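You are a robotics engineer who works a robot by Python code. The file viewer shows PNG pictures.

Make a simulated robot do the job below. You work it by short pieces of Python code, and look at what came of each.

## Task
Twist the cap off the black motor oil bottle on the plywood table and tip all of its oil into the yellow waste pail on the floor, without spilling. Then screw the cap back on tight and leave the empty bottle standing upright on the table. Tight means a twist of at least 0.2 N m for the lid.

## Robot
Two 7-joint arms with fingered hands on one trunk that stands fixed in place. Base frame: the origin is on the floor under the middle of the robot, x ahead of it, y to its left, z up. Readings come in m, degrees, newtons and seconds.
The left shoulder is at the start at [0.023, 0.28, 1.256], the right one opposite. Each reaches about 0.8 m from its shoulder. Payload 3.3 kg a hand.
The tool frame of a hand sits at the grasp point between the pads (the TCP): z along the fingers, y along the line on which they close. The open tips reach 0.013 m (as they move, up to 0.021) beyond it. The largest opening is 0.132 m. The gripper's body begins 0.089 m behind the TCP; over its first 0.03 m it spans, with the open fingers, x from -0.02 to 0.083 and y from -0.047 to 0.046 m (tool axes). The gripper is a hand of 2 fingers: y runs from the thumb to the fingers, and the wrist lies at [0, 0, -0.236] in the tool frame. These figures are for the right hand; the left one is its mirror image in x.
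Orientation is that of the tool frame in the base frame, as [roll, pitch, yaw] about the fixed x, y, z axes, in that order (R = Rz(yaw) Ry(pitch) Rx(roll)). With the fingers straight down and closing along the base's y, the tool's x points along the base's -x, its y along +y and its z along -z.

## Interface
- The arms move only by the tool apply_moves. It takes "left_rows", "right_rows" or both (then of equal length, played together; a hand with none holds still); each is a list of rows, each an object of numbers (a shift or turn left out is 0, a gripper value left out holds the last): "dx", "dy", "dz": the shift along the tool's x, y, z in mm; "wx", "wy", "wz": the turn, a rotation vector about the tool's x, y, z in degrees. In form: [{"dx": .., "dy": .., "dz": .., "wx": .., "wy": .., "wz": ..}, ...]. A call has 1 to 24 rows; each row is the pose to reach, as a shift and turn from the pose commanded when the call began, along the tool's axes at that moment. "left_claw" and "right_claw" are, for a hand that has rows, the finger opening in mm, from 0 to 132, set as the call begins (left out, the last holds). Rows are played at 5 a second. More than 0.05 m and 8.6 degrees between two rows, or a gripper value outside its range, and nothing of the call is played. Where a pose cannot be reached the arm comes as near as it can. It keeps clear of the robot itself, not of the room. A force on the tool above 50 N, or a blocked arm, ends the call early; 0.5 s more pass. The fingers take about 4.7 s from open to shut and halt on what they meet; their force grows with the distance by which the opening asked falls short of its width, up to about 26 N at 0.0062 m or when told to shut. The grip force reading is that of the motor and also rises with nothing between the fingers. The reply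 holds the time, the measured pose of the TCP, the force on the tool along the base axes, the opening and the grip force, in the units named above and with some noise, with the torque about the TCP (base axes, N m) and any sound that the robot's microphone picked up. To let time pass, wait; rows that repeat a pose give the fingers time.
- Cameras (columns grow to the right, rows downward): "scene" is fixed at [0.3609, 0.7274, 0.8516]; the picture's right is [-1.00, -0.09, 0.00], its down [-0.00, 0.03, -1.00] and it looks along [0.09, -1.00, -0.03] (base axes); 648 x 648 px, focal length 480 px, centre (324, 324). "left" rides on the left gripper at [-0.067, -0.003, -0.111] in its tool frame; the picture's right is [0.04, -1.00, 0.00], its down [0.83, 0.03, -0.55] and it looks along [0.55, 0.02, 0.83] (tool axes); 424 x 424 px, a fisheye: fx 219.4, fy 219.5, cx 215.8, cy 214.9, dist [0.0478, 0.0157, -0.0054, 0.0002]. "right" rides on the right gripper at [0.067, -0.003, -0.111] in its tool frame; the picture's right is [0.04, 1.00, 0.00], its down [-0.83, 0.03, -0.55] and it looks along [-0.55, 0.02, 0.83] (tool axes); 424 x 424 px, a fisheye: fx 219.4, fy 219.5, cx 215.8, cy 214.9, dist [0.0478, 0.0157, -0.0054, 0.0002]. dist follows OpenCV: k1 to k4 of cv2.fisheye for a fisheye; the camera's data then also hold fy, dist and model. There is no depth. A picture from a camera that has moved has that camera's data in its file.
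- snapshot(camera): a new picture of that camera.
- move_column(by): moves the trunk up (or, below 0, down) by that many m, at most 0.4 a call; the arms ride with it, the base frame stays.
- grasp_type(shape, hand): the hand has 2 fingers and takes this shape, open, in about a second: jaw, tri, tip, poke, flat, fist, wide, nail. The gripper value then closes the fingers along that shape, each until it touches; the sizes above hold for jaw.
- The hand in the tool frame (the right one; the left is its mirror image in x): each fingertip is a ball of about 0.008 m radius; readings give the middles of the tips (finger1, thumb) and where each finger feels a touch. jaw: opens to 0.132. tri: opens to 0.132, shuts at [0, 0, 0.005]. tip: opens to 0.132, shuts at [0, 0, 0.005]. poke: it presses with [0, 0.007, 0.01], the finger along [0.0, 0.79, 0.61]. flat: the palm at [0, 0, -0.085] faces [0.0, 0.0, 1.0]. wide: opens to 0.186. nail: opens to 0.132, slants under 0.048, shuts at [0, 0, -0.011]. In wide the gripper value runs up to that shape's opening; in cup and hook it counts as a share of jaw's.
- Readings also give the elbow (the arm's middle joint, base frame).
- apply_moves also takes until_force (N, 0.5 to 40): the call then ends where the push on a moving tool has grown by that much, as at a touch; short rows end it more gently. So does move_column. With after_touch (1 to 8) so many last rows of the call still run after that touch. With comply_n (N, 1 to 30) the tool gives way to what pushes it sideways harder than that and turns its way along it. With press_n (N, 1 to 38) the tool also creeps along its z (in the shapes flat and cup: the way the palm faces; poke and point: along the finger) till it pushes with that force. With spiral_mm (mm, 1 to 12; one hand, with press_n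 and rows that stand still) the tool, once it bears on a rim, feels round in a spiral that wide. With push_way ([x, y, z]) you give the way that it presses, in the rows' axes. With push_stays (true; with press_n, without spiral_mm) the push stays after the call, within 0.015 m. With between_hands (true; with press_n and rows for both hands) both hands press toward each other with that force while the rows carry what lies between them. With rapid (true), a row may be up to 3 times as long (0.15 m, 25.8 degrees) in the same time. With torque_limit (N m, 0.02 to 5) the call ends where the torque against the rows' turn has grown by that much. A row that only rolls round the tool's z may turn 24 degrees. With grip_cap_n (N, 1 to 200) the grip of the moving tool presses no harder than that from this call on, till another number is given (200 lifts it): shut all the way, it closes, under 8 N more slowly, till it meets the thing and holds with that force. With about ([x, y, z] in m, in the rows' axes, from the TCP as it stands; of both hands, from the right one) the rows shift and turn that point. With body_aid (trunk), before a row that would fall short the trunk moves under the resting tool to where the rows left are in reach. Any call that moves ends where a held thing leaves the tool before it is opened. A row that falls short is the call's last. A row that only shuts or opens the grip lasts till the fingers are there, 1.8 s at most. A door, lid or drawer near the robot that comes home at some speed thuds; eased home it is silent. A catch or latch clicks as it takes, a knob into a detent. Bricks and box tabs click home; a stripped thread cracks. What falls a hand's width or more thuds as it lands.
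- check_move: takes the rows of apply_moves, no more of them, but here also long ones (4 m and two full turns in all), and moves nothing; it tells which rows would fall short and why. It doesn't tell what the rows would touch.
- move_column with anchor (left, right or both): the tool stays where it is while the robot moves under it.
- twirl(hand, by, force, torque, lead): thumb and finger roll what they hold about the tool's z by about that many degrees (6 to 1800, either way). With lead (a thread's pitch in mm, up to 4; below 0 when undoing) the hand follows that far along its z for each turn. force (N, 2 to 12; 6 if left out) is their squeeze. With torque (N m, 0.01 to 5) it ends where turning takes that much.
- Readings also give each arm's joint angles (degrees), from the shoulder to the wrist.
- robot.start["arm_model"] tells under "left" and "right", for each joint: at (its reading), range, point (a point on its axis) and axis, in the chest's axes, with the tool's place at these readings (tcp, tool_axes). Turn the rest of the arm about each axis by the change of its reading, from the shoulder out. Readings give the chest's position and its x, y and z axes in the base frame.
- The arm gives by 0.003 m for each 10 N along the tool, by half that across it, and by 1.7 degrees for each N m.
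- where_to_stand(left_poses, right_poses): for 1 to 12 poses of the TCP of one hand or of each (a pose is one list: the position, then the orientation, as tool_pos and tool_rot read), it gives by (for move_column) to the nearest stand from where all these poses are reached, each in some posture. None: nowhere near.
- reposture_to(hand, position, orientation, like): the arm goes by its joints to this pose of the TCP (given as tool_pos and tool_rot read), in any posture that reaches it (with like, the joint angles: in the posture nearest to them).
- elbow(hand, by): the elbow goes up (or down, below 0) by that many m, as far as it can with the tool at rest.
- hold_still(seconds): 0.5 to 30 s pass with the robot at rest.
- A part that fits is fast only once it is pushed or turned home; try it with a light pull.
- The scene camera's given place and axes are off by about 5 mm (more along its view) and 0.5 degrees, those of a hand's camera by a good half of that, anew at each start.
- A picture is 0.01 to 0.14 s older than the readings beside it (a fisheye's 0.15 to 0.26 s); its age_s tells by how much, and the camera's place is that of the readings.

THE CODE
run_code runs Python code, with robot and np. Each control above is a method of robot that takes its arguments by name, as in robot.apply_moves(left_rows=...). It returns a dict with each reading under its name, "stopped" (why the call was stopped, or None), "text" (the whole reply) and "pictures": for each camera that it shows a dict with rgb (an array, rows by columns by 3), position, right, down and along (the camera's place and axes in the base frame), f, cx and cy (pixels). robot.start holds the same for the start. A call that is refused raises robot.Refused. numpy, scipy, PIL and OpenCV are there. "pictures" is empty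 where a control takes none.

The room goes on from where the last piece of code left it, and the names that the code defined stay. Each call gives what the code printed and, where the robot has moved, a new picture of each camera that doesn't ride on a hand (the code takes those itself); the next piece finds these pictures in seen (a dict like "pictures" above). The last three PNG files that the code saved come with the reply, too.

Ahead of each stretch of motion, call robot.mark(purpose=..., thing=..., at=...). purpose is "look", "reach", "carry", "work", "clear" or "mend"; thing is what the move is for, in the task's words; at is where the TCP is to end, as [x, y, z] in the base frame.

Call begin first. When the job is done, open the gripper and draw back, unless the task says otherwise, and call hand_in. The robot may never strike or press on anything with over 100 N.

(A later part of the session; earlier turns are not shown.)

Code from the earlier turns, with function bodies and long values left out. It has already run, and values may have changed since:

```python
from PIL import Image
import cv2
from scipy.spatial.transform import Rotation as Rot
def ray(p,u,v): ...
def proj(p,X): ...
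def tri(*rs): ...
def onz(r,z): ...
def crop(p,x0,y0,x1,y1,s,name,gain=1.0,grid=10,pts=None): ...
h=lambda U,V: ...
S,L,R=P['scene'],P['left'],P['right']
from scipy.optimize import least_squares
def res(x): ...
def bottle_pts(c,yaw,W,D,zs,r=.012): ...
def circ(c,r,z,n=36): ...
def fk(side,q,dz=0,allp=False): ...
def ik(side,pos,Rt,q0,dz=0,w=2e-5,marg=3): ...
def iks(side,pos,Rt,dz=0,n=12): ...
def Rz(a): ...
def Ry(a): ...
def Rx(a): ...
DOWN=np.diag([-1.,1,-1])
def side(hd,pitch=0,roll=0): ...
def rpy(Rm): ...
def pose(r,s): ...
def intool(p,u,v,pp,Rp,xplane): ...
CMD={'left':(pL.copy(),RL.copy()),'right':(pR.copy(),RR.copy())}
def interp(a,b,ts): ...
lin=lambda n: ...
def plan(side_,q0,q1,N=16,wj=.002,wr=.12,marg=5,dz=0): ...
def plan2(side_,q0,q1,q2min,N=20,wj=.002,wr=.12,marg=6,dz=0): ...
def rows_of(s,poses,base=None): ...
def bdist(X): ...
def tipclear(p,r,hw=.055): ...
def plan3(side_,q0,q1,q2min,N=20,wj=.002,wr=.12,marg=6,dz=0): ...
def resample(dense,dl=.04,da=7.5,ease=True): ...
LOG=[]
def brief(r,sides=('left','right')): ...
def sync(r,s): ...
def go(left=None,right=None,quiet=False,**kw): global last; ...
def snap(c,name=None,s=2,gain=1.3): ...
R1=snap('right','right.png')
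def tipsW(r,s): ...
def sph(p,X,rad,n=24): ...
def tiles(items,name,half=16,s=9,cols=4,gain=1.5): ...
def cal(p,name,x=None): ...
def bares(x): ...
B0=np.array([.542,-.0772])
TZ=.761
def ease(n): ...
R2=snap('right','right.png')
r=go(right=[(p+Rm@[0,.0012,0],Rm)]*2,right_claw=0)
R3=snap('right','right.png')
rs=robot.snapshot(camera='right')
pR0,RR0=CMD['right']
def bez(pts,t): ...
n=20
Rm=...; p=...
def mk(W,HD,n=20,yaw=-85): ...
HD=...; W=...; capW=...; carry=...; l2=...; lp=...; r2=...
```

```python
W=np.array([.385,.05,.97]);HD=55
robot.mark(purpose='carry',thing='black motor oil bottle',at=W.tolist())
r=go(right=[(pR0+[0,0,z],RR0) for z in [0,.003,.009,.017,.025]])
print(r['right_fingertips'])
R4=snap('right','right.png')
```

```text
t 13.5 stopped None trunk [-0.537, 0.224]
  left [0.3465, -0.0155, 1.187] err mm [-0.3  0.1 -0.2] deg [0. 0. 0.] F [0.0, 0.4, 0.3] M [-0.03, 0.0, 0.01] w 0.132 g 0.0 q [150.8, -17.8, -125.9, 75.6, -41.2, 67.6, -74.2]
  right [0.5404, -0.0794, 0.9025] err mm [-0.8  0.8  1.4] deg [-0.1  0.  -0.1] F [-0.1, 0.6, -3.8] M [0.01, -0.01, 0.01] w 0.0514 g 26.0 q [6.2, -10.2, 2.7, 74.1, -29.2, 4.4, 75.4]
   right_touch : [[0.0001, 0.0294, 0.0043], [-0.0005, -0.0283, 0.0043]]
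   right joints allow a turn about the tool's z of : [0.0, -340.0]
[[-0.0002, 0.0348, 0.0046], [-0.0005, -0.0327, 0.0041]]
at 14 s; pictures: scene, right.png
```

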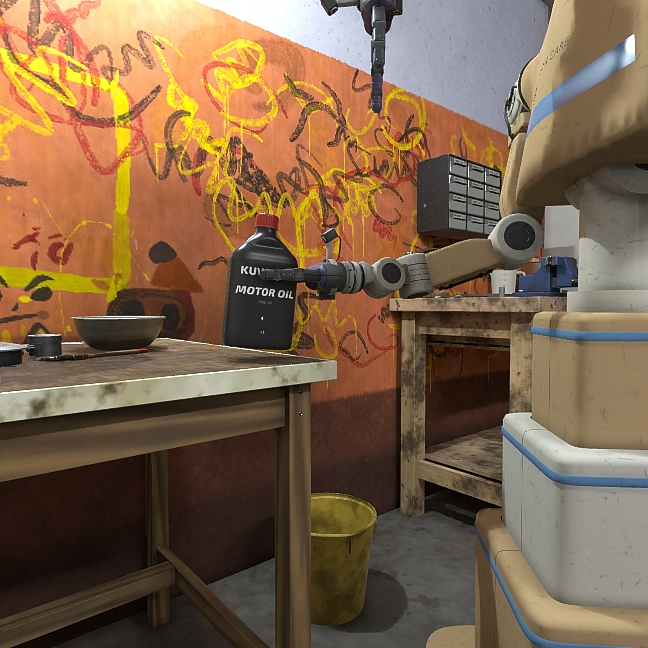

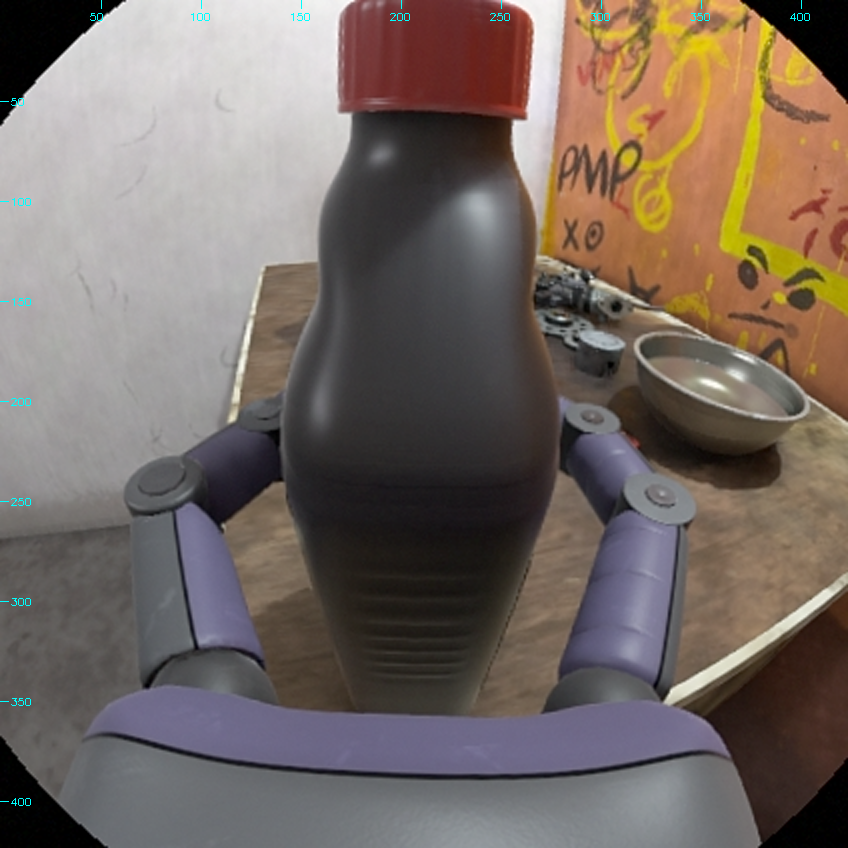

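```python
import time
S4=seen['scene']
def redmask(p):
    a=p['rgb'].astype(float);return (a[...,0]>1.7*a[...,1])&(a[...,0]>1.7*a[...,2])&(a[...,0]>50)
def capbot(p):
    a=p['rgb'].astype(float);d=(a[...,0]-a[...,1])[20:90,205:228].mean(1);m=d[:15].mean();i=np.where(d<m/2)[0][0];return 20+i-1+(d[i-1]-m/2)/(d[i-1]-d[i])
print(capbot(R3),capbot(R4))
for i in range(2):
    time.sleep(.5);R5=snap('right');print(capbot(R5))
S5=snap('scene')
crop(S5,205,195,345,365,7,'a.png',1.6)
```

```text
36.45474613686534 54.699363867684475
54.670292397660816
54.651425030978935
at 14 s; pictures: a.png
```

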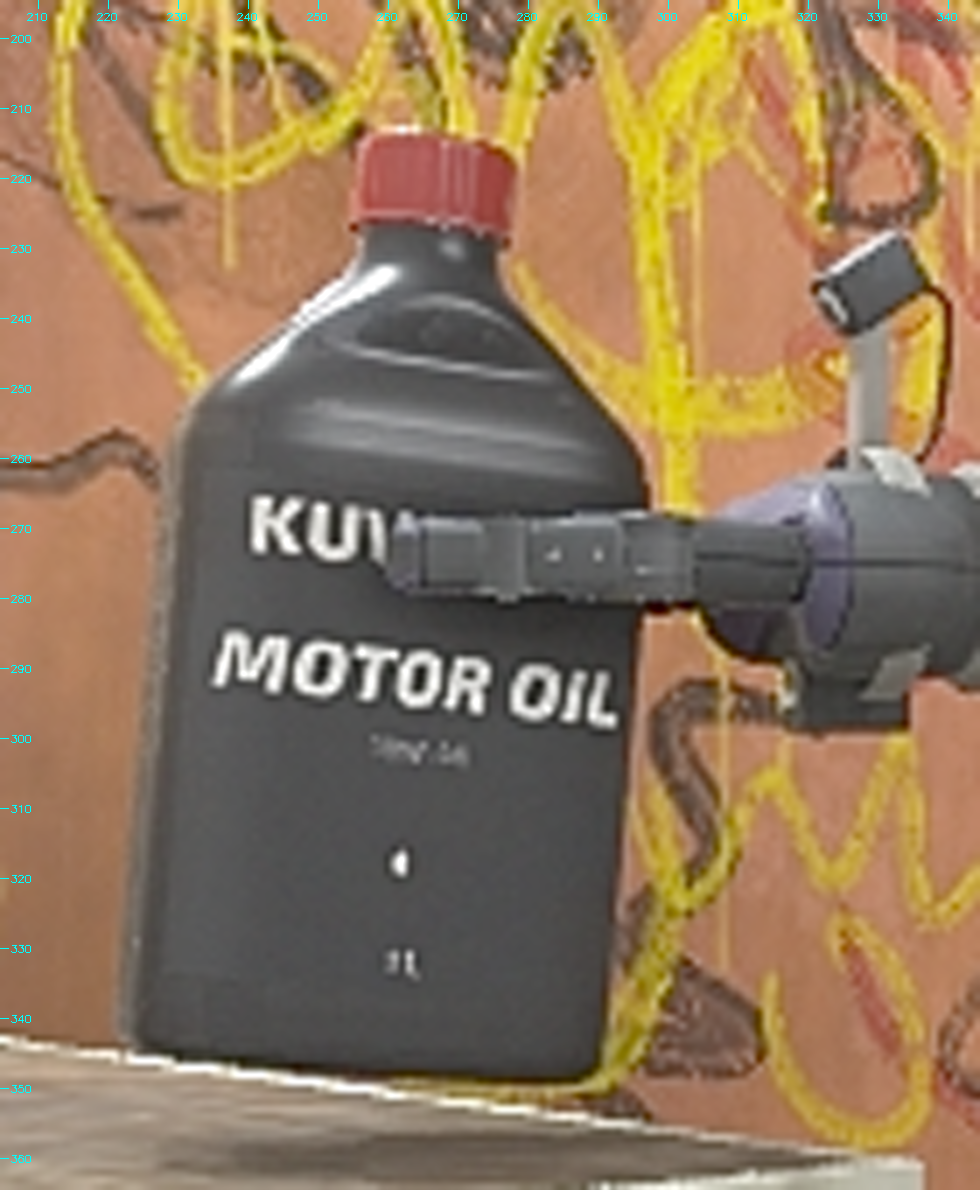

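```python
Sc=cal(S,'scene')
# bottle frame: origin base centre; axes like the tool's at the grasp (x up, y right, z away)
RB0=side(28);PB0=np.r_[B0,TZ]
def onface(uv,y=-.028):
    o,d=ray(Sc,*uv);o=RB0.T@(o-PB0);d=RB0.T@d;return o+d*(y-o[1])/d[1]
def track(A,Bm,uv,guess,hw=7,ang=0,sc=1,srch=5):
    k=6
    def patch(im,c,hw,ang=0,sc=1):
        n=2*hw*k+1;Mx=Rz(ang)[:2,:2]*sc/k;t=np.array(c)-Mx@[hw*k,hw*k]
        return cv2.warpAffine(im,np.c_[Mx,t],(n,n),flags=cv2.INTER_CUBIC|cv2.WARP_INVERSE_MAP),Mx
    a,_=patch(A['rgb'],uv,hw);b,Mx=patch(Bm['rgb'],guess,hw+srch,ang,sc)
    m=cv2.matchTemplate(b,a,cv2.TM_CCOEFF_NORMED);_,v,_,l=cv2.minMaxLoc(m)
    return np.array(guess)+Mx@(np.array(l)-srch*k),v
fe=[((240,283),(244,269.5),-.027),((238,303),(240.5,289),-.027),((262,303),(264,292),-.029),((283,303),(284,294),-.027),((264,343.5),(262,332),-.029),((259,231.7),(266.6,221.5),0)]
obs=[]
for uv,gs,y in fe:
    o,v=track(S,S5,uv,gs,hw=7 if y else 13,ang=4);obs.append((onface(uv,y) if y else np.array([.9762-TZ,0,0]),o));print(obs[-1],v)
def bp(x): return PB0+RB0@[x[0],0,x[1]],RB0@Ry(x[2])
s=least_squares(lambda x:np.concatenate([proj(cal(S5,'scene'),bp(x)[0]+bp(x)[1]@X)[0]-o for X,o in obs]),[.02,0,0],x_scale=[.001,.001,1]);print(s.x.round(4).tolist(),s.fun)
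pb,Rb=bp(s.x);pr,Rr=pose(last,'right')
BH=(Rr.T@(pb-pr),Rr.T@Rb)
print('base in hand',BH[0]*1000,'cap mid',(BH[0]+BH[1]@[.9762-TZ,0,0])*1000)
def ring(pb,Rb,hh,r,n=48):
    a=np.linspace(0,2*np.pi,n,endpoint=False);return pb+np.stack([np.full(n,hh),r*np.cos(a),r*np.sin(a)],1)@Rb.T
CB,CT=.9655-TZ,.987-TZ
crop(R5,150,0,290,100,6,'a.png',1.5,pts=proj(cal(R5,'right'),np.vstack([ring(pb,Rb,CB,.0193),ring(pb,Rb,CT,.019)])))
crop(R2,150,0,290,100,6,'b.png',1.5,pts=proj(cal(R2,'right'),np.vstack([ring(PB0,RB0,CB,.0193),ring(PB0,RB0,CT,.019)])))
```

```text
(array([ 0.127, -0.027,  0.039]), array([243.977, 269.833])) 0.9757681488990784
(array([ 0.095, -0.027,  0.042]), array([240.133, 289.476])) 0.9739896059036255
(array([ 0.095, -0.029,  0.003]), array([264.012, 291.834])) 0.9717217087745667
(array([ 0.095, -0.027, -0.034]), array([284.487, 294.201])) 0.9366182684898376
(array([ 0.028, -0.029, -0.   ]), array([264.946, 332.874])) 0.6795080304145813
(array([0.215, 0.   , 0.   ]), array([266.79 , 221.179])) 0.7596597671508789
[0.0183, 0.0026, 4.1383] [ 0.006  0.302  0.437  0.384  0.437 -0.022  0.841 -0.581 -1.345 -0.469 -0.423  0.372]
base in hand [-123.15    -1.361    5.202] cap mid [ 91.471  -1.054 -10.577]
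at 14 s; pictures: a.png, b.png
```

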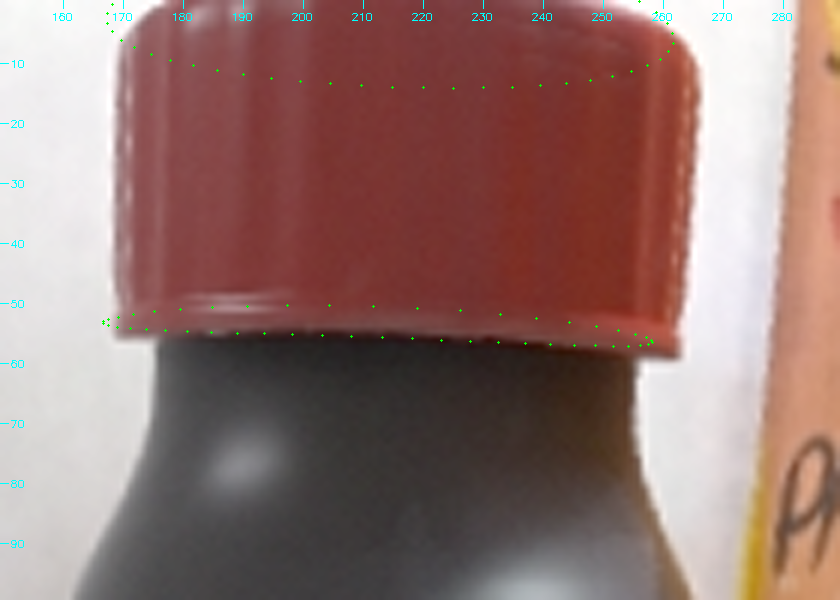

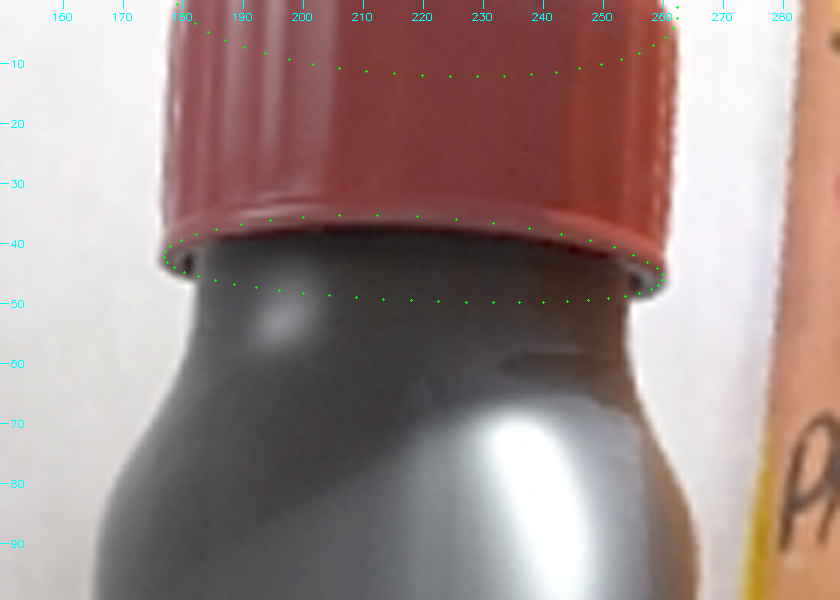

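```python
n=20;p1=CMD['right'][0]
carry=[(bez([p1,p1+[-.01,0,.03],np.r_[p1[:2]*.5+W[:2]*.5,W[2]],W],t),side(28+(HD-28)*t,4.5*min(1,2*t))) for t in ease(n)]
capm=W+side(HD,4.5)@[.090,0,-.012];print(capm)
lp=interp(CMD['left'],(capm+[0,0,.05],Rz(-85)@DOWN),ease(n))
ck=robot.check_move(left_rows=rows_of('left',lp),right_rows=rows_of('right',carry))['text'];print(ck)
if ck.startswith('every'):
    r=go(left=lp,right=carry,left_claw=62)
    R6=snap('right','right.png');L6=snap('left','left.png');print(capbot(R6))
```

```text
[0.382 0.046 1.061]
every row is in reach
left fingertips at the last pose, as now bent (base frame): [[0.454, 0.054, 1.106], [0.306, 0.041, 1.106]]
right fingertips at the last pose, as now bent (base frame): [[0.415, 0.035, 0.97], [0.359, 0.072, 0.97]]
t 18.6 stopped None trunk [-0.537, 0.224]
  left [0.3788, 0.0473, 1.1115] err mm [-3.4  1.3  0.8] deg [-0.2  0.3  0.2] F [0.3, 0.5, -0.3] M [0.02, 0.02, -0.03] w 0.0619 g 0.1 q [144.4, -10.6, -135.7, 89.3, -30.5, 53.1, -157.6]
  right [0.3846, 0.0499, 0.9715] err mm [-0.4 -0.1  1.5] deg [-0.1  0.1  0.1] F [0.5, 1.0, -3.3] M [0.02, -0.02, 0.04] w 0.0514 g 25.9 q [-7.2, -8.6, -11.0, 106.4, -46.1, -18.8, 90.2]
   right_touch : [[0.0, 0.0291, 0.0048], [0.0006, -0.0281, 0.0033]]
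   left joints allow a turn about the tool's z of : [20.0, -350.0]
   right joints allow a turn about the tool's z of : [0.0, -290.0]
52.376801801801804
at 19 s; pictures: scene, right.png, left.png
```

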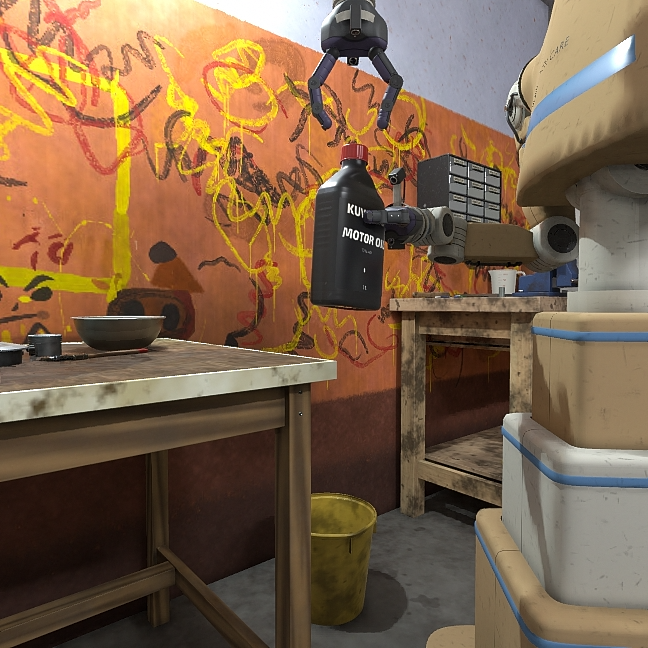

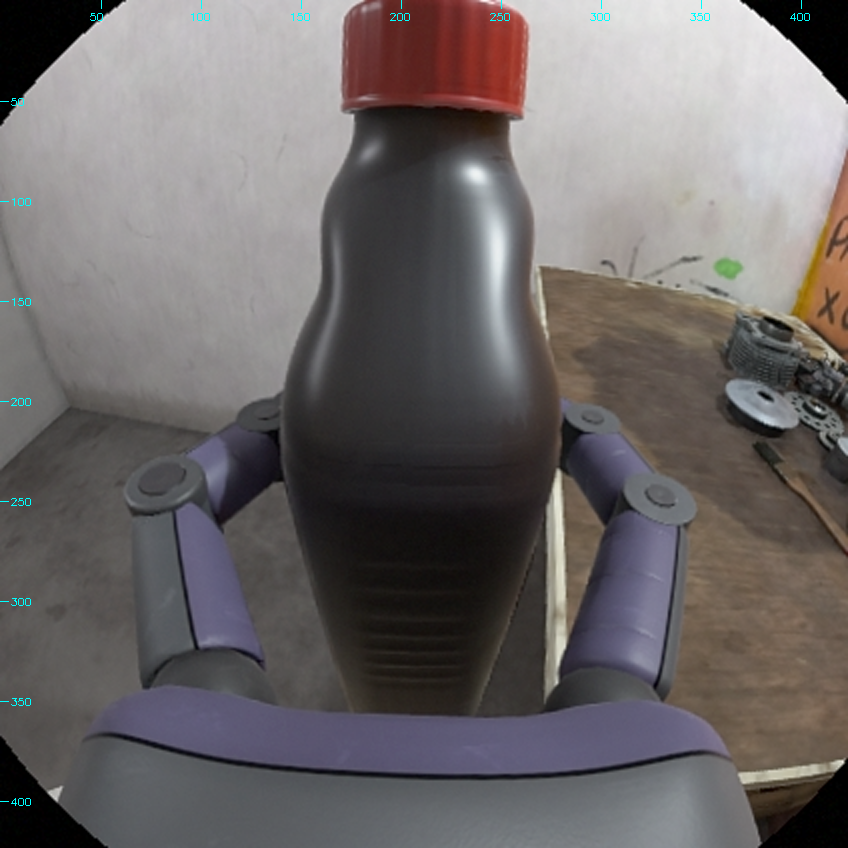

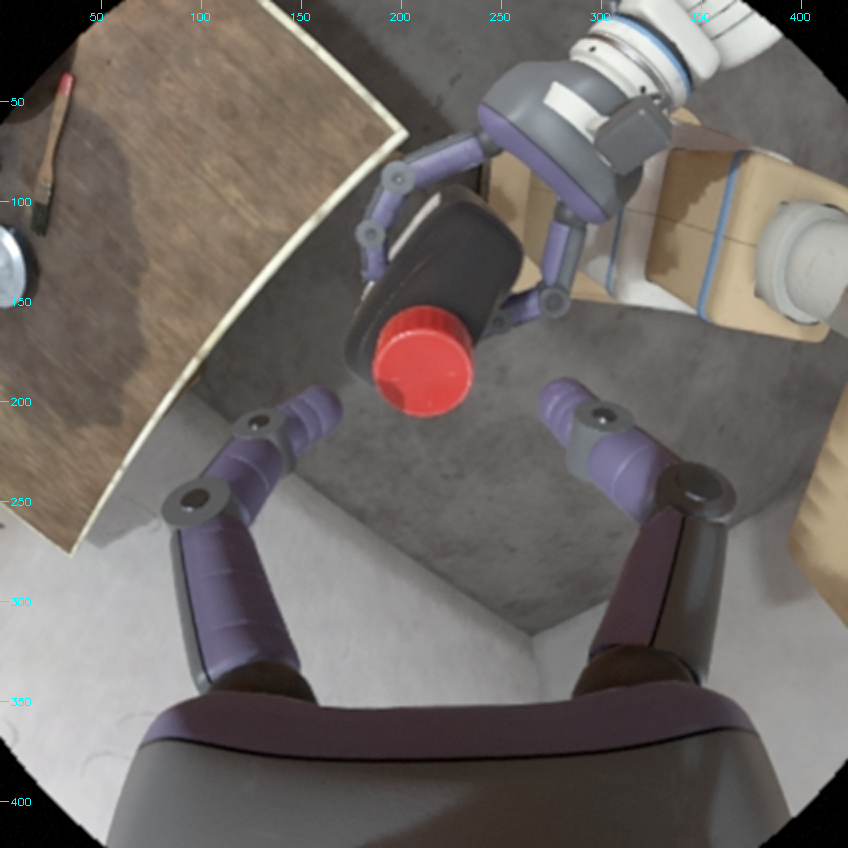

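```python
S6=snap('scene')
crop(S6,295,115,415,315,6,'a.png',1.6)
crop(L6,160,80,290,220,7,'b.png',1.5)
crop(R6,150,0,290,100,6,'c.png',1.5)
```

```text
at 19 s; pictures: a.png, b.png, c.png
```

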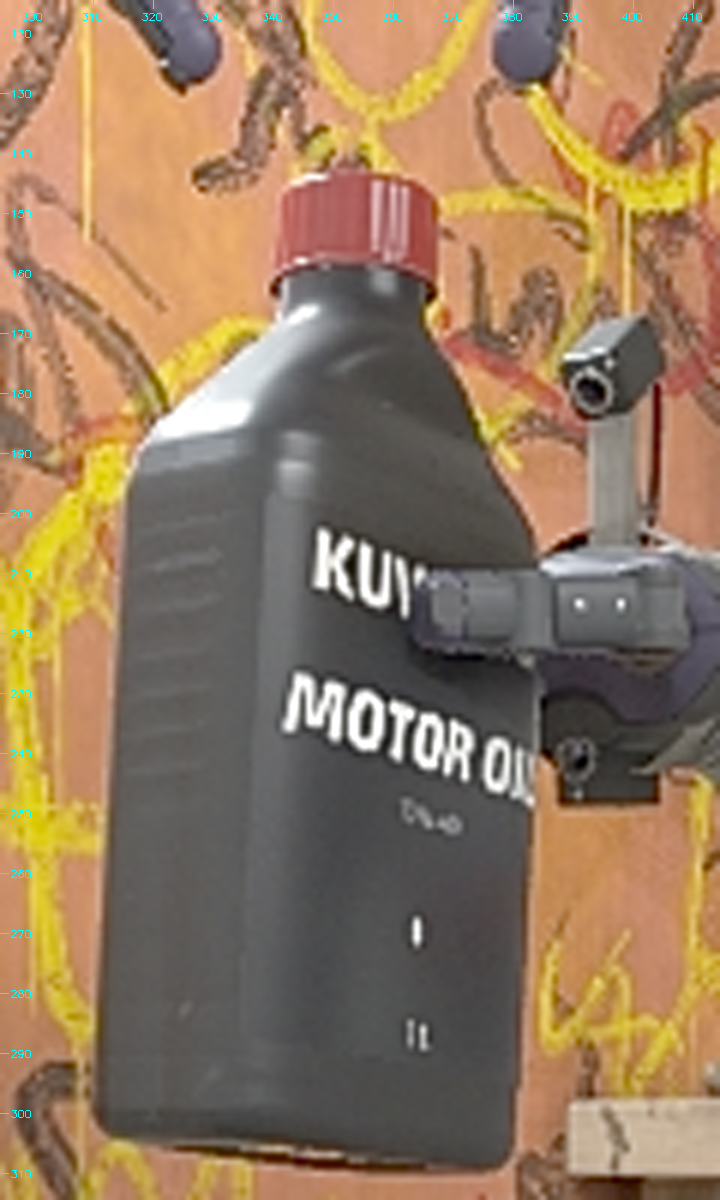

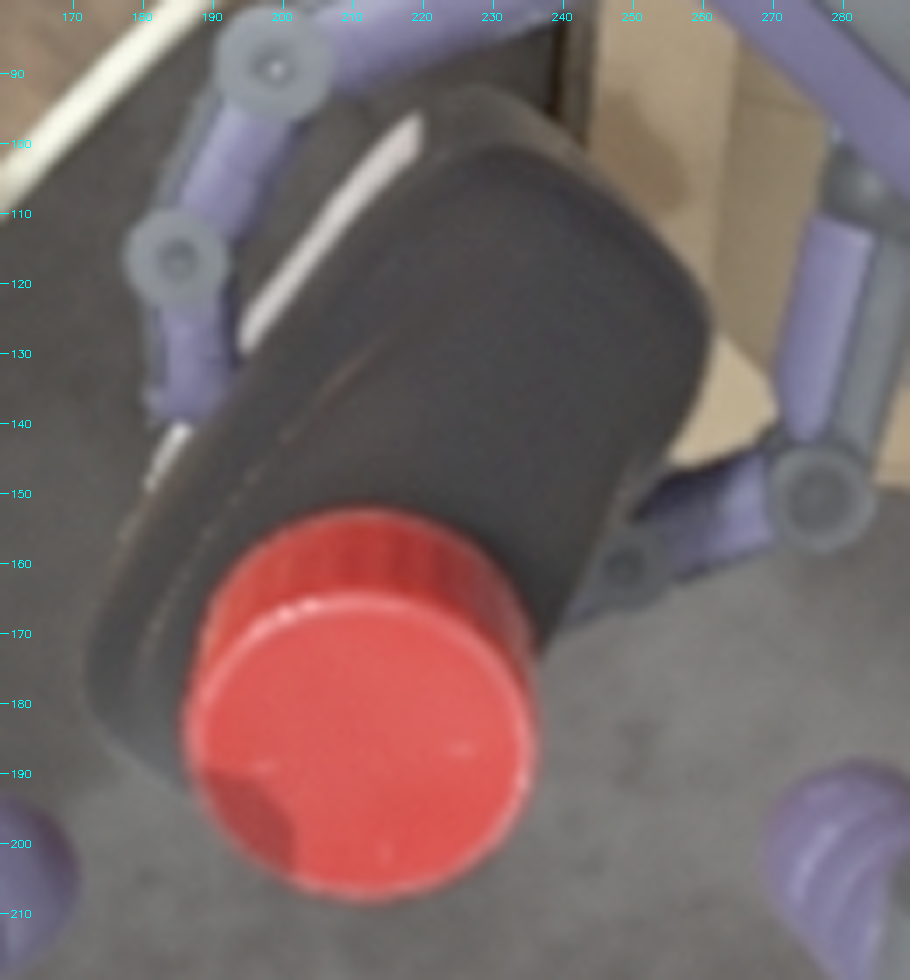

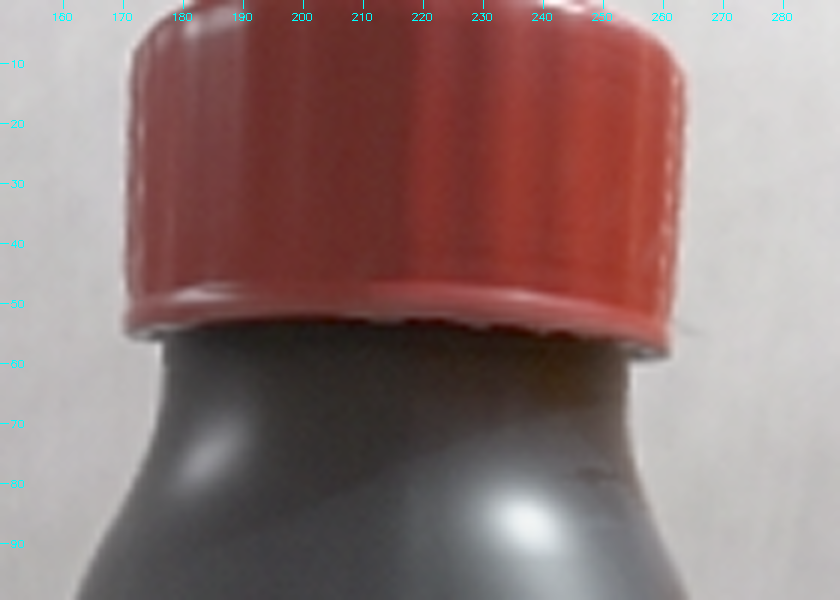

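```python
def capw(p,row=30):
    a=p['rgb'].astype(float);d=(a[row-3:row+4,:,0]-a[row-3:row+4,:,1]).mean(0);i=np.where(d[140:300]>25)[0]+140;return i.min(),i.max()
for i in range(5):
    R7=snap('right');S7=snap('scene');m=redmask(S7)[140:170,335:372];print(capbot(R7),capw(R7),track(S6,S7,(353.8,154),(353.8,154),hw=12),R7['position']);time.sleep(.15)
L7=snap('left')
crop(S7,295,115,415,315,6,'a.png',1.6)
crop(L7,160,80,290,220,7,'b.png',1.5)
crop(R7,150,0,290,100,6,'c.png',1.5)
```

```text
52.347076923076926 (np.int64(171), np.int64(264)) (array([353.8, 154. ]), 0.9996262788772583) [ 0.321 -0.034  1.049]
52.368016614745585 (np.int64(171), np.int64(264)) (array([353.8, 154. ]), 0.9996364116668701) [ 0.321 -0.034  1.049]
52.355349794238684 (np.int64(171), np.int64(263)) (array([353.8, 154. ]), 0.9996034502983093) [ 0.321 -0.034  1.049]
52.33089947089947 (np.int64(171), np.int64(264)) (array([353.8, 154. ]), 0.9996378421783447) [ 0.321 -0.034  1.049]
52.34072847682119 (np.int64(171), np.int64(263)) (array([353.8, 154. ]), 0.9996230006217957) [ 0.321 -0.034  1.049]
at 19 s; pictures: a.png, b.png, c.png
```

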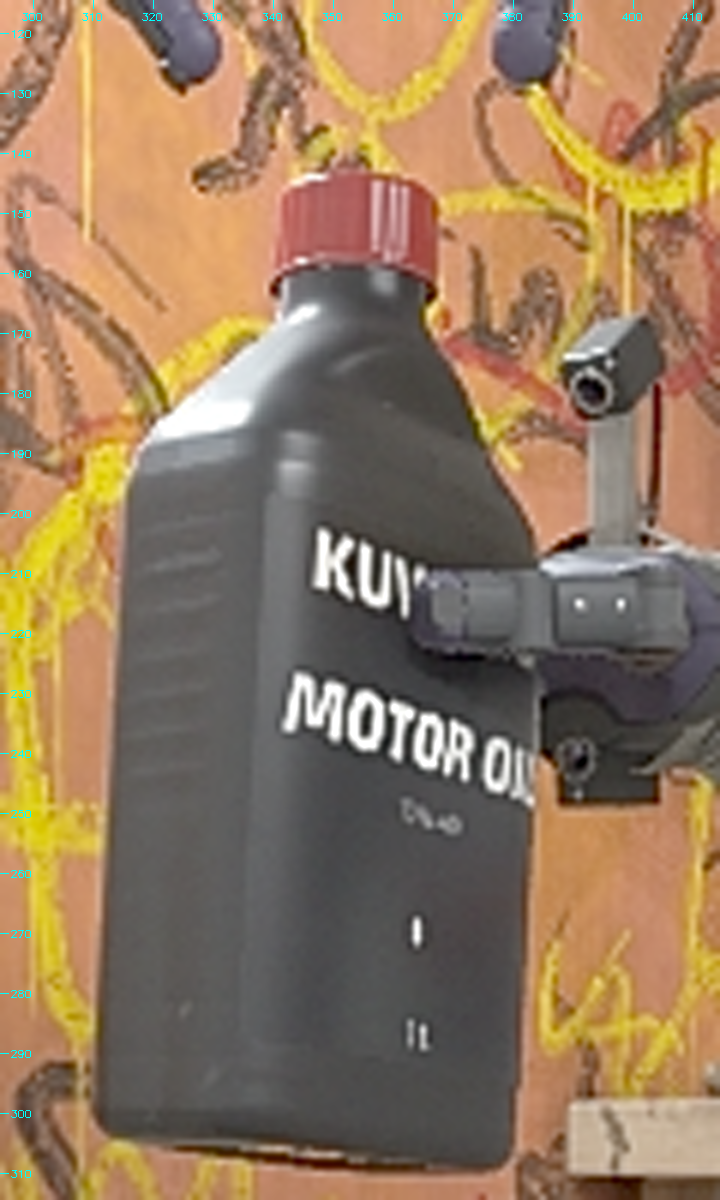

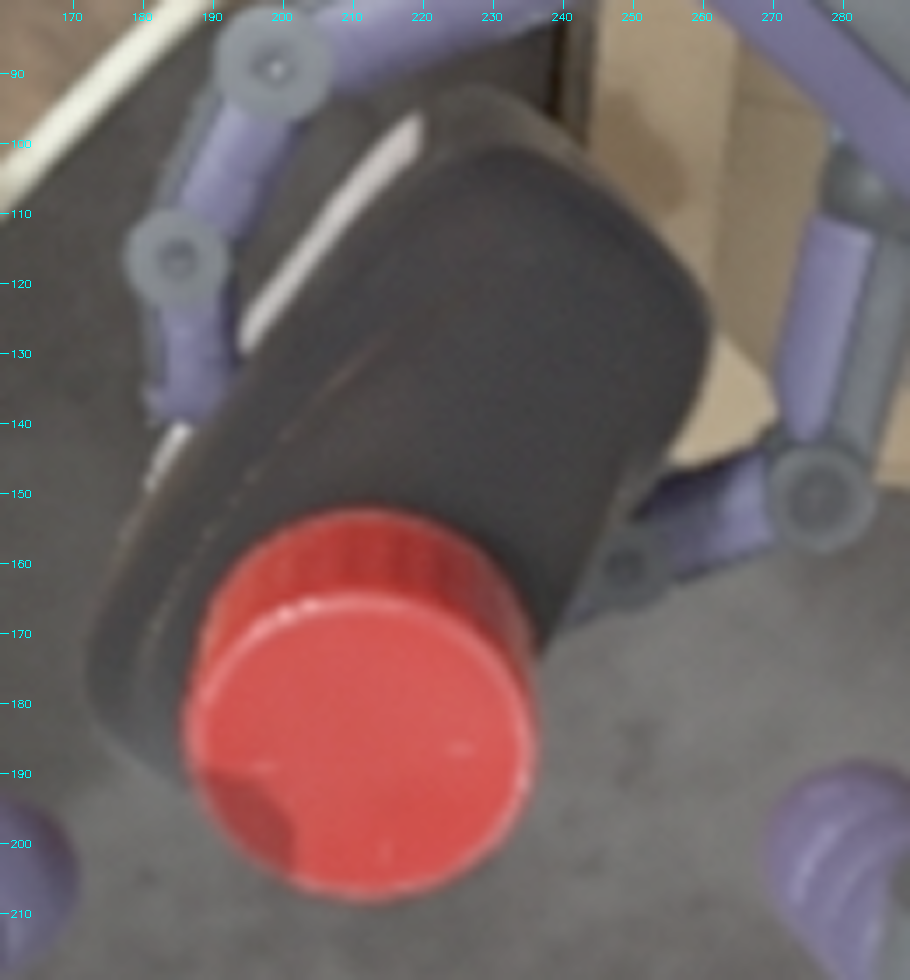

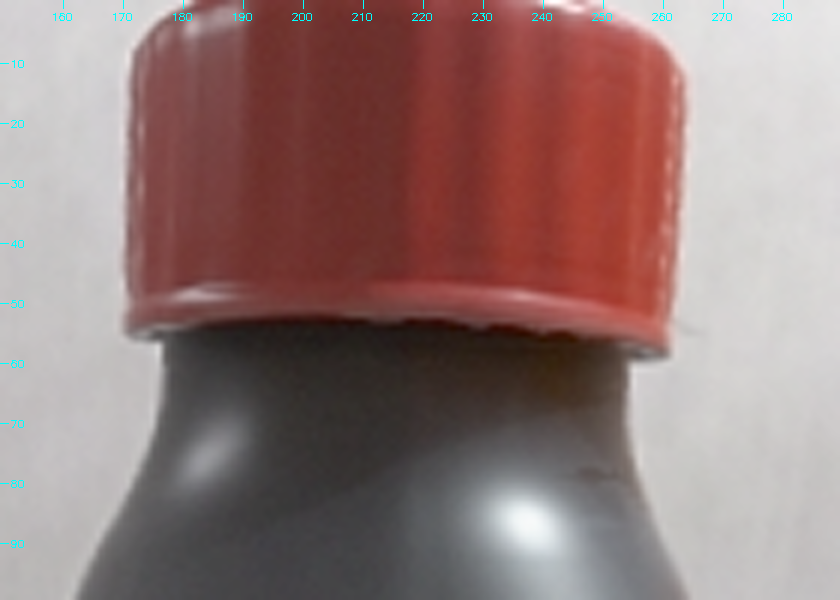

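```python
r6=last
pr,Rr=pose(r6,'right')
Kc,Mc,ORc,OILc,L1c=[o[0] for o in obs[:5]]
ob6=[('scene',S7,Kc,(350,208.5)),('scene',S7,Mc,(345.7,232.3)),('scene',S7,onface((263.7,343.3),-.029),(364.3,287)),('scene',S7,onface((263.7,313),-.029),(366.7,251)),('scene',S7,np.array([.9762-TZ,0,0]),(353.8,154.3)),
('left',L7,np.array([CT,0,0]),(211.3,186.3)),('right',R7,np.array([CB-.0007,0,0]),(215.8,56.5))]
def bp6(x): return pr+Rr@x[:3],Rr@Rot.from_rotvec(np.radians(x[3:])).as_matrix()
f=lambda x:np.r_[np.concatenate([proj(cal(p,n),bp6(x)[0]+bp6(x)[1]@X)[0]-o for n,p,X,o in ob6]),x[3]/3]
s=least_squares(f,[-.123,0,.005,0,4,0],x_scale=[.001]*3+[1]*3);print(s.x[:3]*1000,s.x[3:],s.fun)
pb,Rb=bp6(s.x);print('axis',Rb[:,0],'cap mid',pb+Rb@[.2152,0,0],Rr.T@(pb+Rb@[.2152,0,0]-pr))
print(tri(ray(cal(L7,'left'),211.3,186.3),ray(cal(S7,'scene'),354.2,147)))
print('L tips',proj(cal(S7,'scene'),tipsW(r6,'left')),proj(cal(L7,'left'),tipsW(r6,'left')))
print('R tips',proj(cal(S7,'scene'),tipsW(r6,'right')),proj(cal(L7,'left'),tipsW(r6,'right')))
print('Rcam',proj(cal(S7,'scene'),cal(R7,'right')['position']),'corner',proj(cal(L7,'left'),[.4091,-.0572,.7614]))
def body(pb,Rb,hs=(.004,.08,.15)):
    o=bottle_pts([0,0],0,.113,.052,hs,r=.016);return pb+np.stack([o[:,2],-o[:,1],o[:,0]],1)@Rb.T
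M=np.vstack([body(pb,Rb),ring(pb,Rb,CB,.0193),ring(pb,Rb,CT,.019)])
crop(S7,295,115,415,315,6,'a.png',1.6,pts=proj(cal(S7,'scene'),M))
crop(L7,160,50,290,220,6,'b.png',1.5,pts=proj(cal(L7,'left'),M))
crop(R7,120,0,310,360,3,'c.png',1.5,pts=proj(cal(R7,'right'),M))
```

```text
[-121.162    0.841   13.623] [ 2.262  5.379 -0.586] [-1.229  0.265  1.084  1.168  0.472 -0.643 -1.129 -1.463 -3.741 -2.693  1.451 -1.367 -0.786  0.684  0.754]
axis [-0.015 -0.006  1.   ] cap mid [0.384 0.051 1.065] [ 0.093 -0.001 -0.007]
(array([0.382, 0.055, 1.07 ]), [0.0033, 0.0033])
L tips [[326.413 121.337]
 [383.275 121.467]] [[160.507 205.54 ]
 [283.968 201.466]]
R tips [[328.272 222.368]
 [367.247 217.092]] [[186.669 131.205]
 [232.379 163.741]]
Rcam [[391.016 178.419]] corner [[203.59   64.906]]
at 19 s; pictures: a.png, b.png, c.png
```

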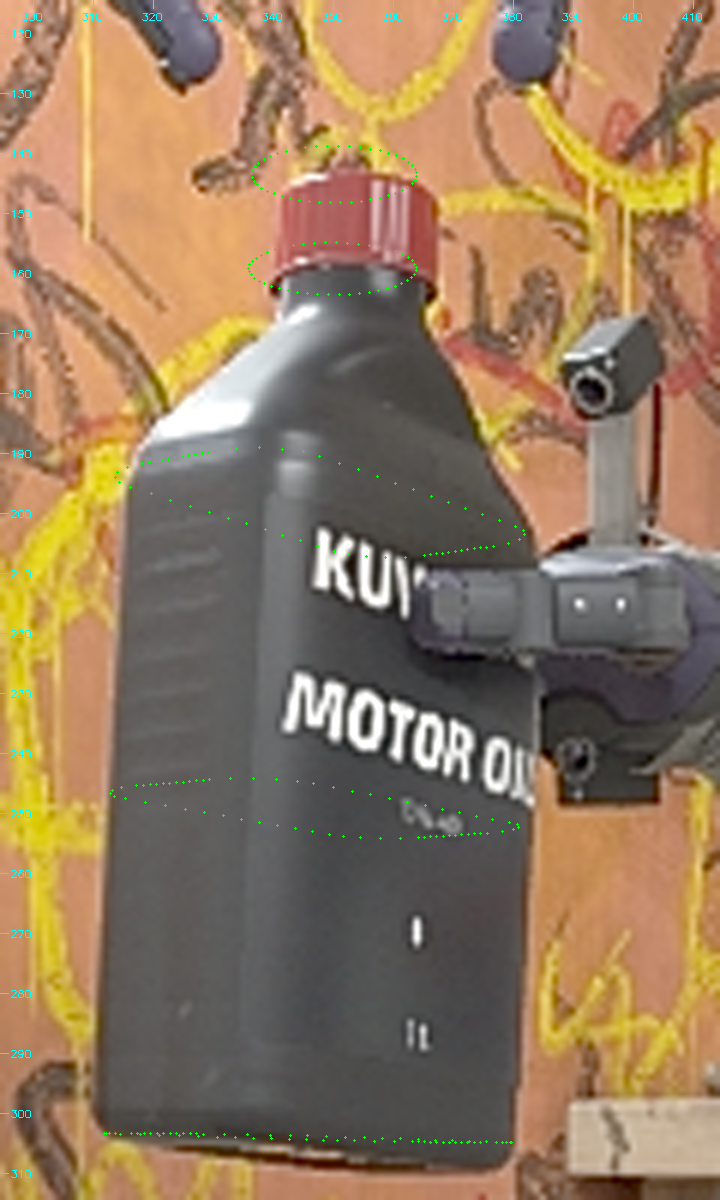

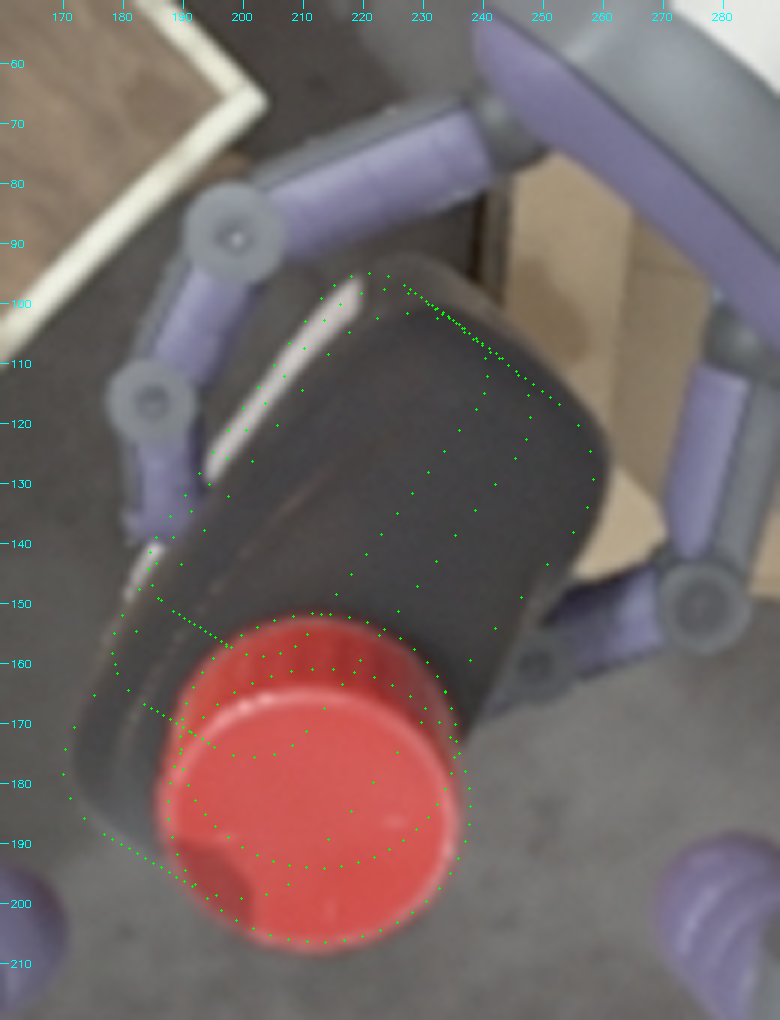

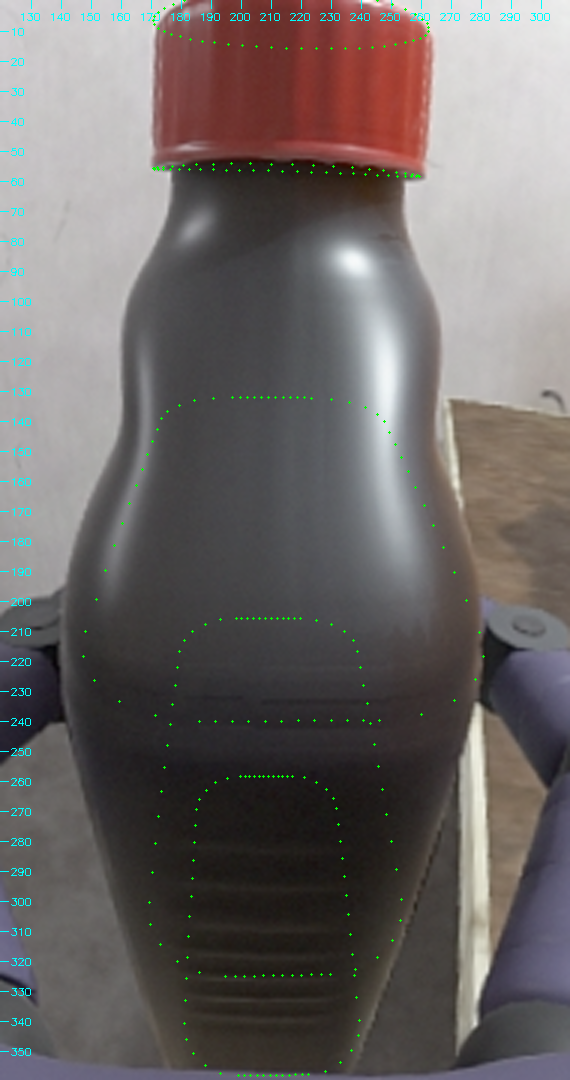

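```python
for dt in [.5,.7,.9]:
    r=robot.hold_still(seconds=dt)
    R7=snap('right');S7=snap('scene');print(r['t'],r['right_wrist_force'],r['right_moment'],capbot(R7),capw(R7),track(S6,S7,(353.8,154),(353.8,154),hw=12,srch=12),R7['age_s'],S7['age_s'])
L7=snap('left')
crop(S7,295,115,415,315,6,'a.png',1.6)
crop(L7,160,80,290,220,7,'b.png',1.5)
```

```text
19.1 [0.1, 0.4, -1.7] [-0.02, 0.07, -0.01] 63.1758691206544 (np.int64(165), np.int64(271)) (array([351.467, 153.   ]), 0.8000102043151855) 0.222 0.111
19.8 [-0.7, -0.4, -2.7] [-0.05, 0.0, 0.0] 62.04473398479913 (np.int64(166), np.int64(270)) (array([352.8, 153.5]), 0.8910189867019653) 0.219 0.109
20.7 [0.8, 0.0, -2.9] [0.04, -0.01, 0.01] 52.51350762527233 (np.int64(171), np.int64(263)) (array([350.8, 152.5]), 0.7846230864524841) 0.217 0.106
at 21 s; pictures: scene, a.png, b.png
```

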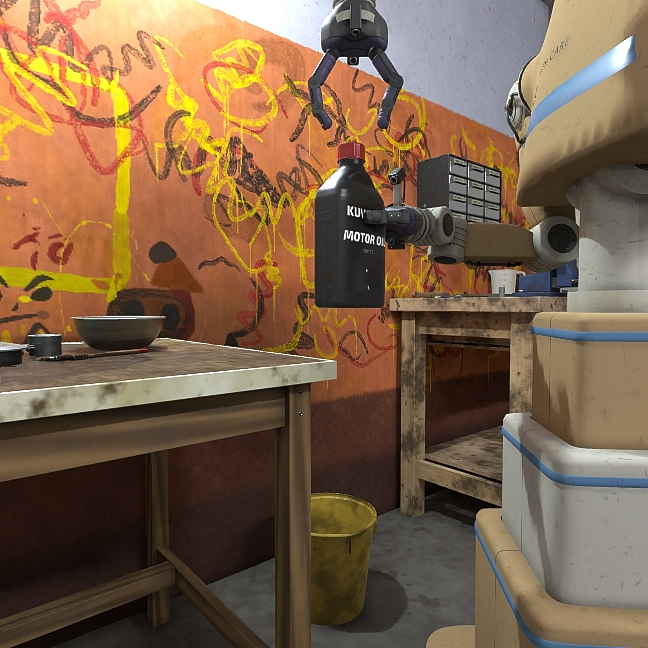

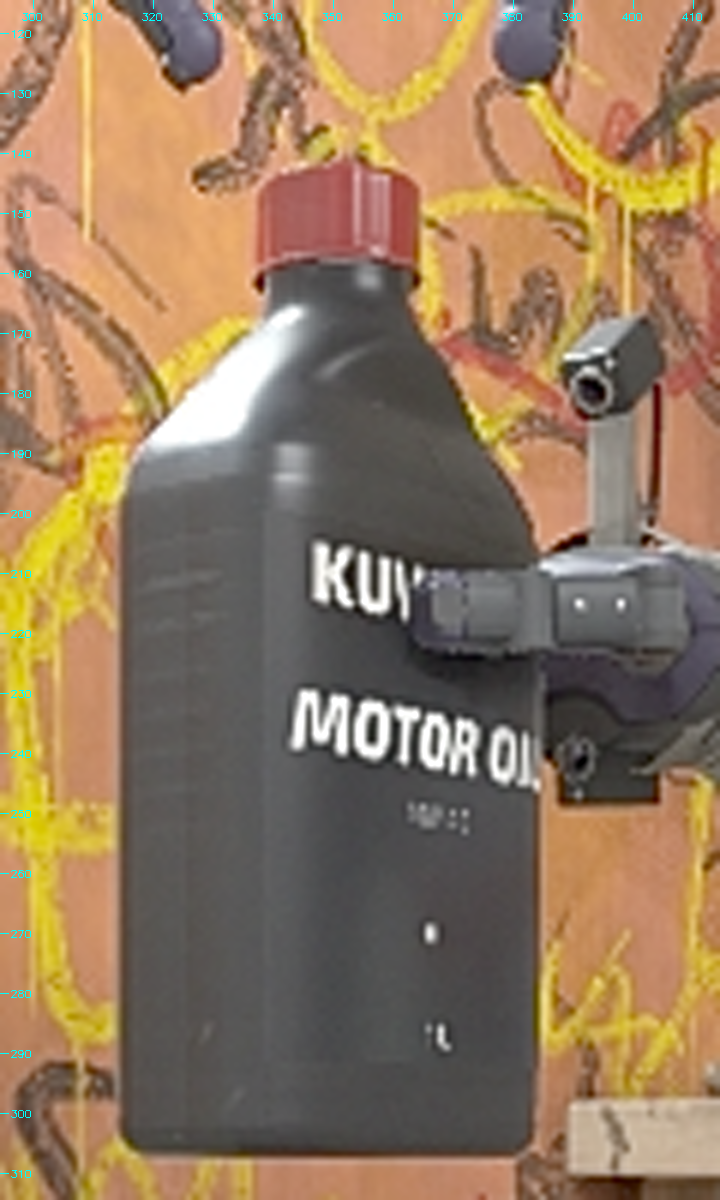

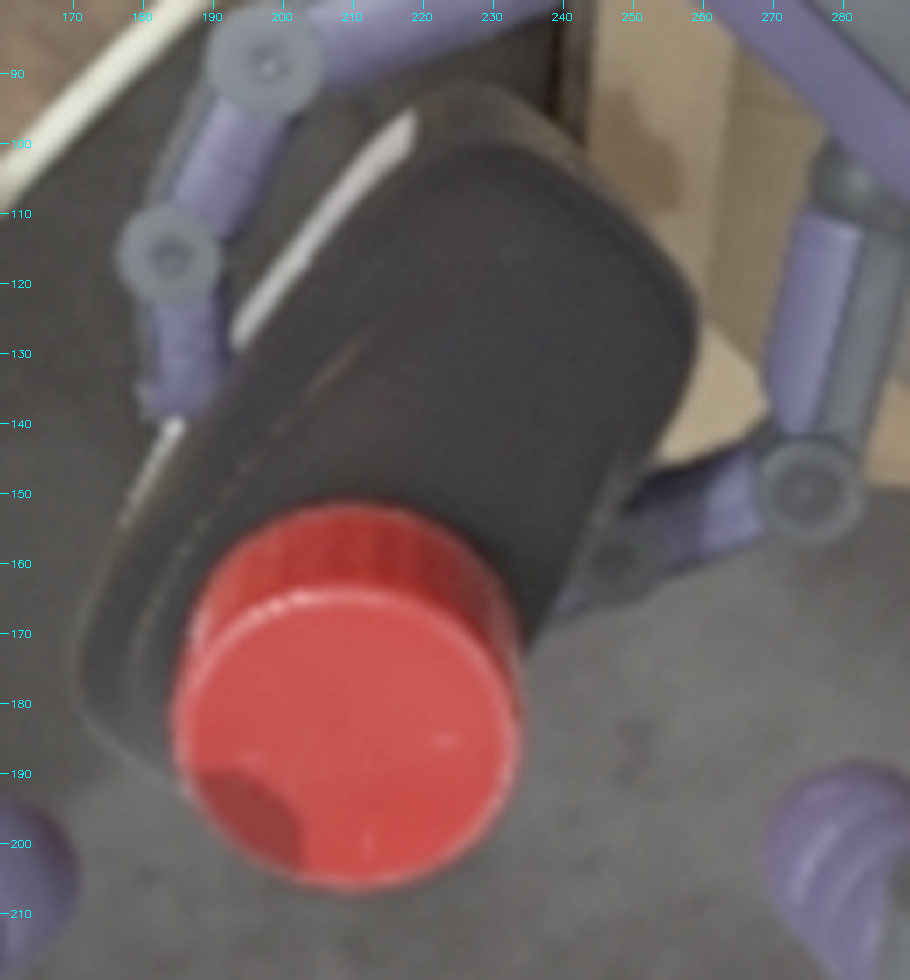

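```python
ims=[];TS=[]
for dt in [.5]*6:
    r=robot.hold_still(seconds=dt)
    R7=snap('right');S7=snap('scene');c=track(S6,S7,(353.8,154),(353.8,154),hw=12,srch=12)[0];k=track(S6,S7,(353,210),(353,210),hw=7,srch=8)[0];b=track(S6,S7,(364.3,287),(364.3,287),hw=6,srch=10)[0]
    print(r['t'],r['right_wrist_force'],r['right_moment'],round(capbot(R7),1),capw(R7)[1]-capw(R7)[0],c,k,b,r['right_touch'],r['right_width'],r['right_grasp_force'])
    ims.append(np.hstack([cv2.resize(S7['rgb'][115:315,295:415],None,fx=1.8,fy=1.8,interpolation=cv2.INTER_CUBIC),R7['rgb'][:360,120:310]]))
last=r
Image.fromarray(np.vstack([np.hstack(ims[:3]),np.hstack(ims[3:])])).save('a.png')
```

```text
21.2 [0.6, -0.4, -2.6] [-0.02, 0.03, 0.01] 57.6 99 [354.633 154.167] [353.    209.667] [363.3 287. ] [[0.0002, 0.0281, 0.0048], [0.0003, -0.028, 0.0041]] 0.0514 26.2
21.7 [0.4, 0.0, -2.2] [0.02, -0.02, -0.02] 56.0 97 [348.3   154.167] [352.5   212.667] [368.3 287. ] [[0.0002, 0.0287, 0.0051], [-0.0004, -0.0275, 0.0037]] 0.0514 26.3
22.2 [-0.6, -0.4, -1.6] [-0.03, 0.01, 0.04] 53.1 94 [354.8   154.333] [353.167 209.5  ] [363.3 287. ] [[0.0003, 0.0289, 0.0051], [-0.0001, -0.0283, 0.0045]] 0.0514 26.0
22.8 [0.3, -0.6, -2.6] [-0.05, 0.04, -0.04] 64.0 106 [349.8   152.167] [352.667 212.   ] [368.3   287.167] [[-0.0002, 0.0293, 0.0057], [-0.0003, -0.0279, 0.004]] 0.0514 26.2
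23.3 [-0.4, 0.5, -1.6] [0.07, -0.03, -0.03] 51.9 91 [351.3 153. ] [352.833 211.167] [365.3   286.833] [[0.0, 0.0292, 0.0043], [-0.0005, -0.0283, 0.0042]] 0.0514 25.7
23.8 [-0.5, -0.3, -2.1] [-0.03, 0.07, 0.03] 62.6 105 [354.133 154.167] [353.    209.833] [364.3   287.167] [[-0.0001, 0.0287, 0.0046], [0.0001, -0.0283, 0.0045]] 0.0514 26.2
at 24 s; pictures: scene, a.png
```

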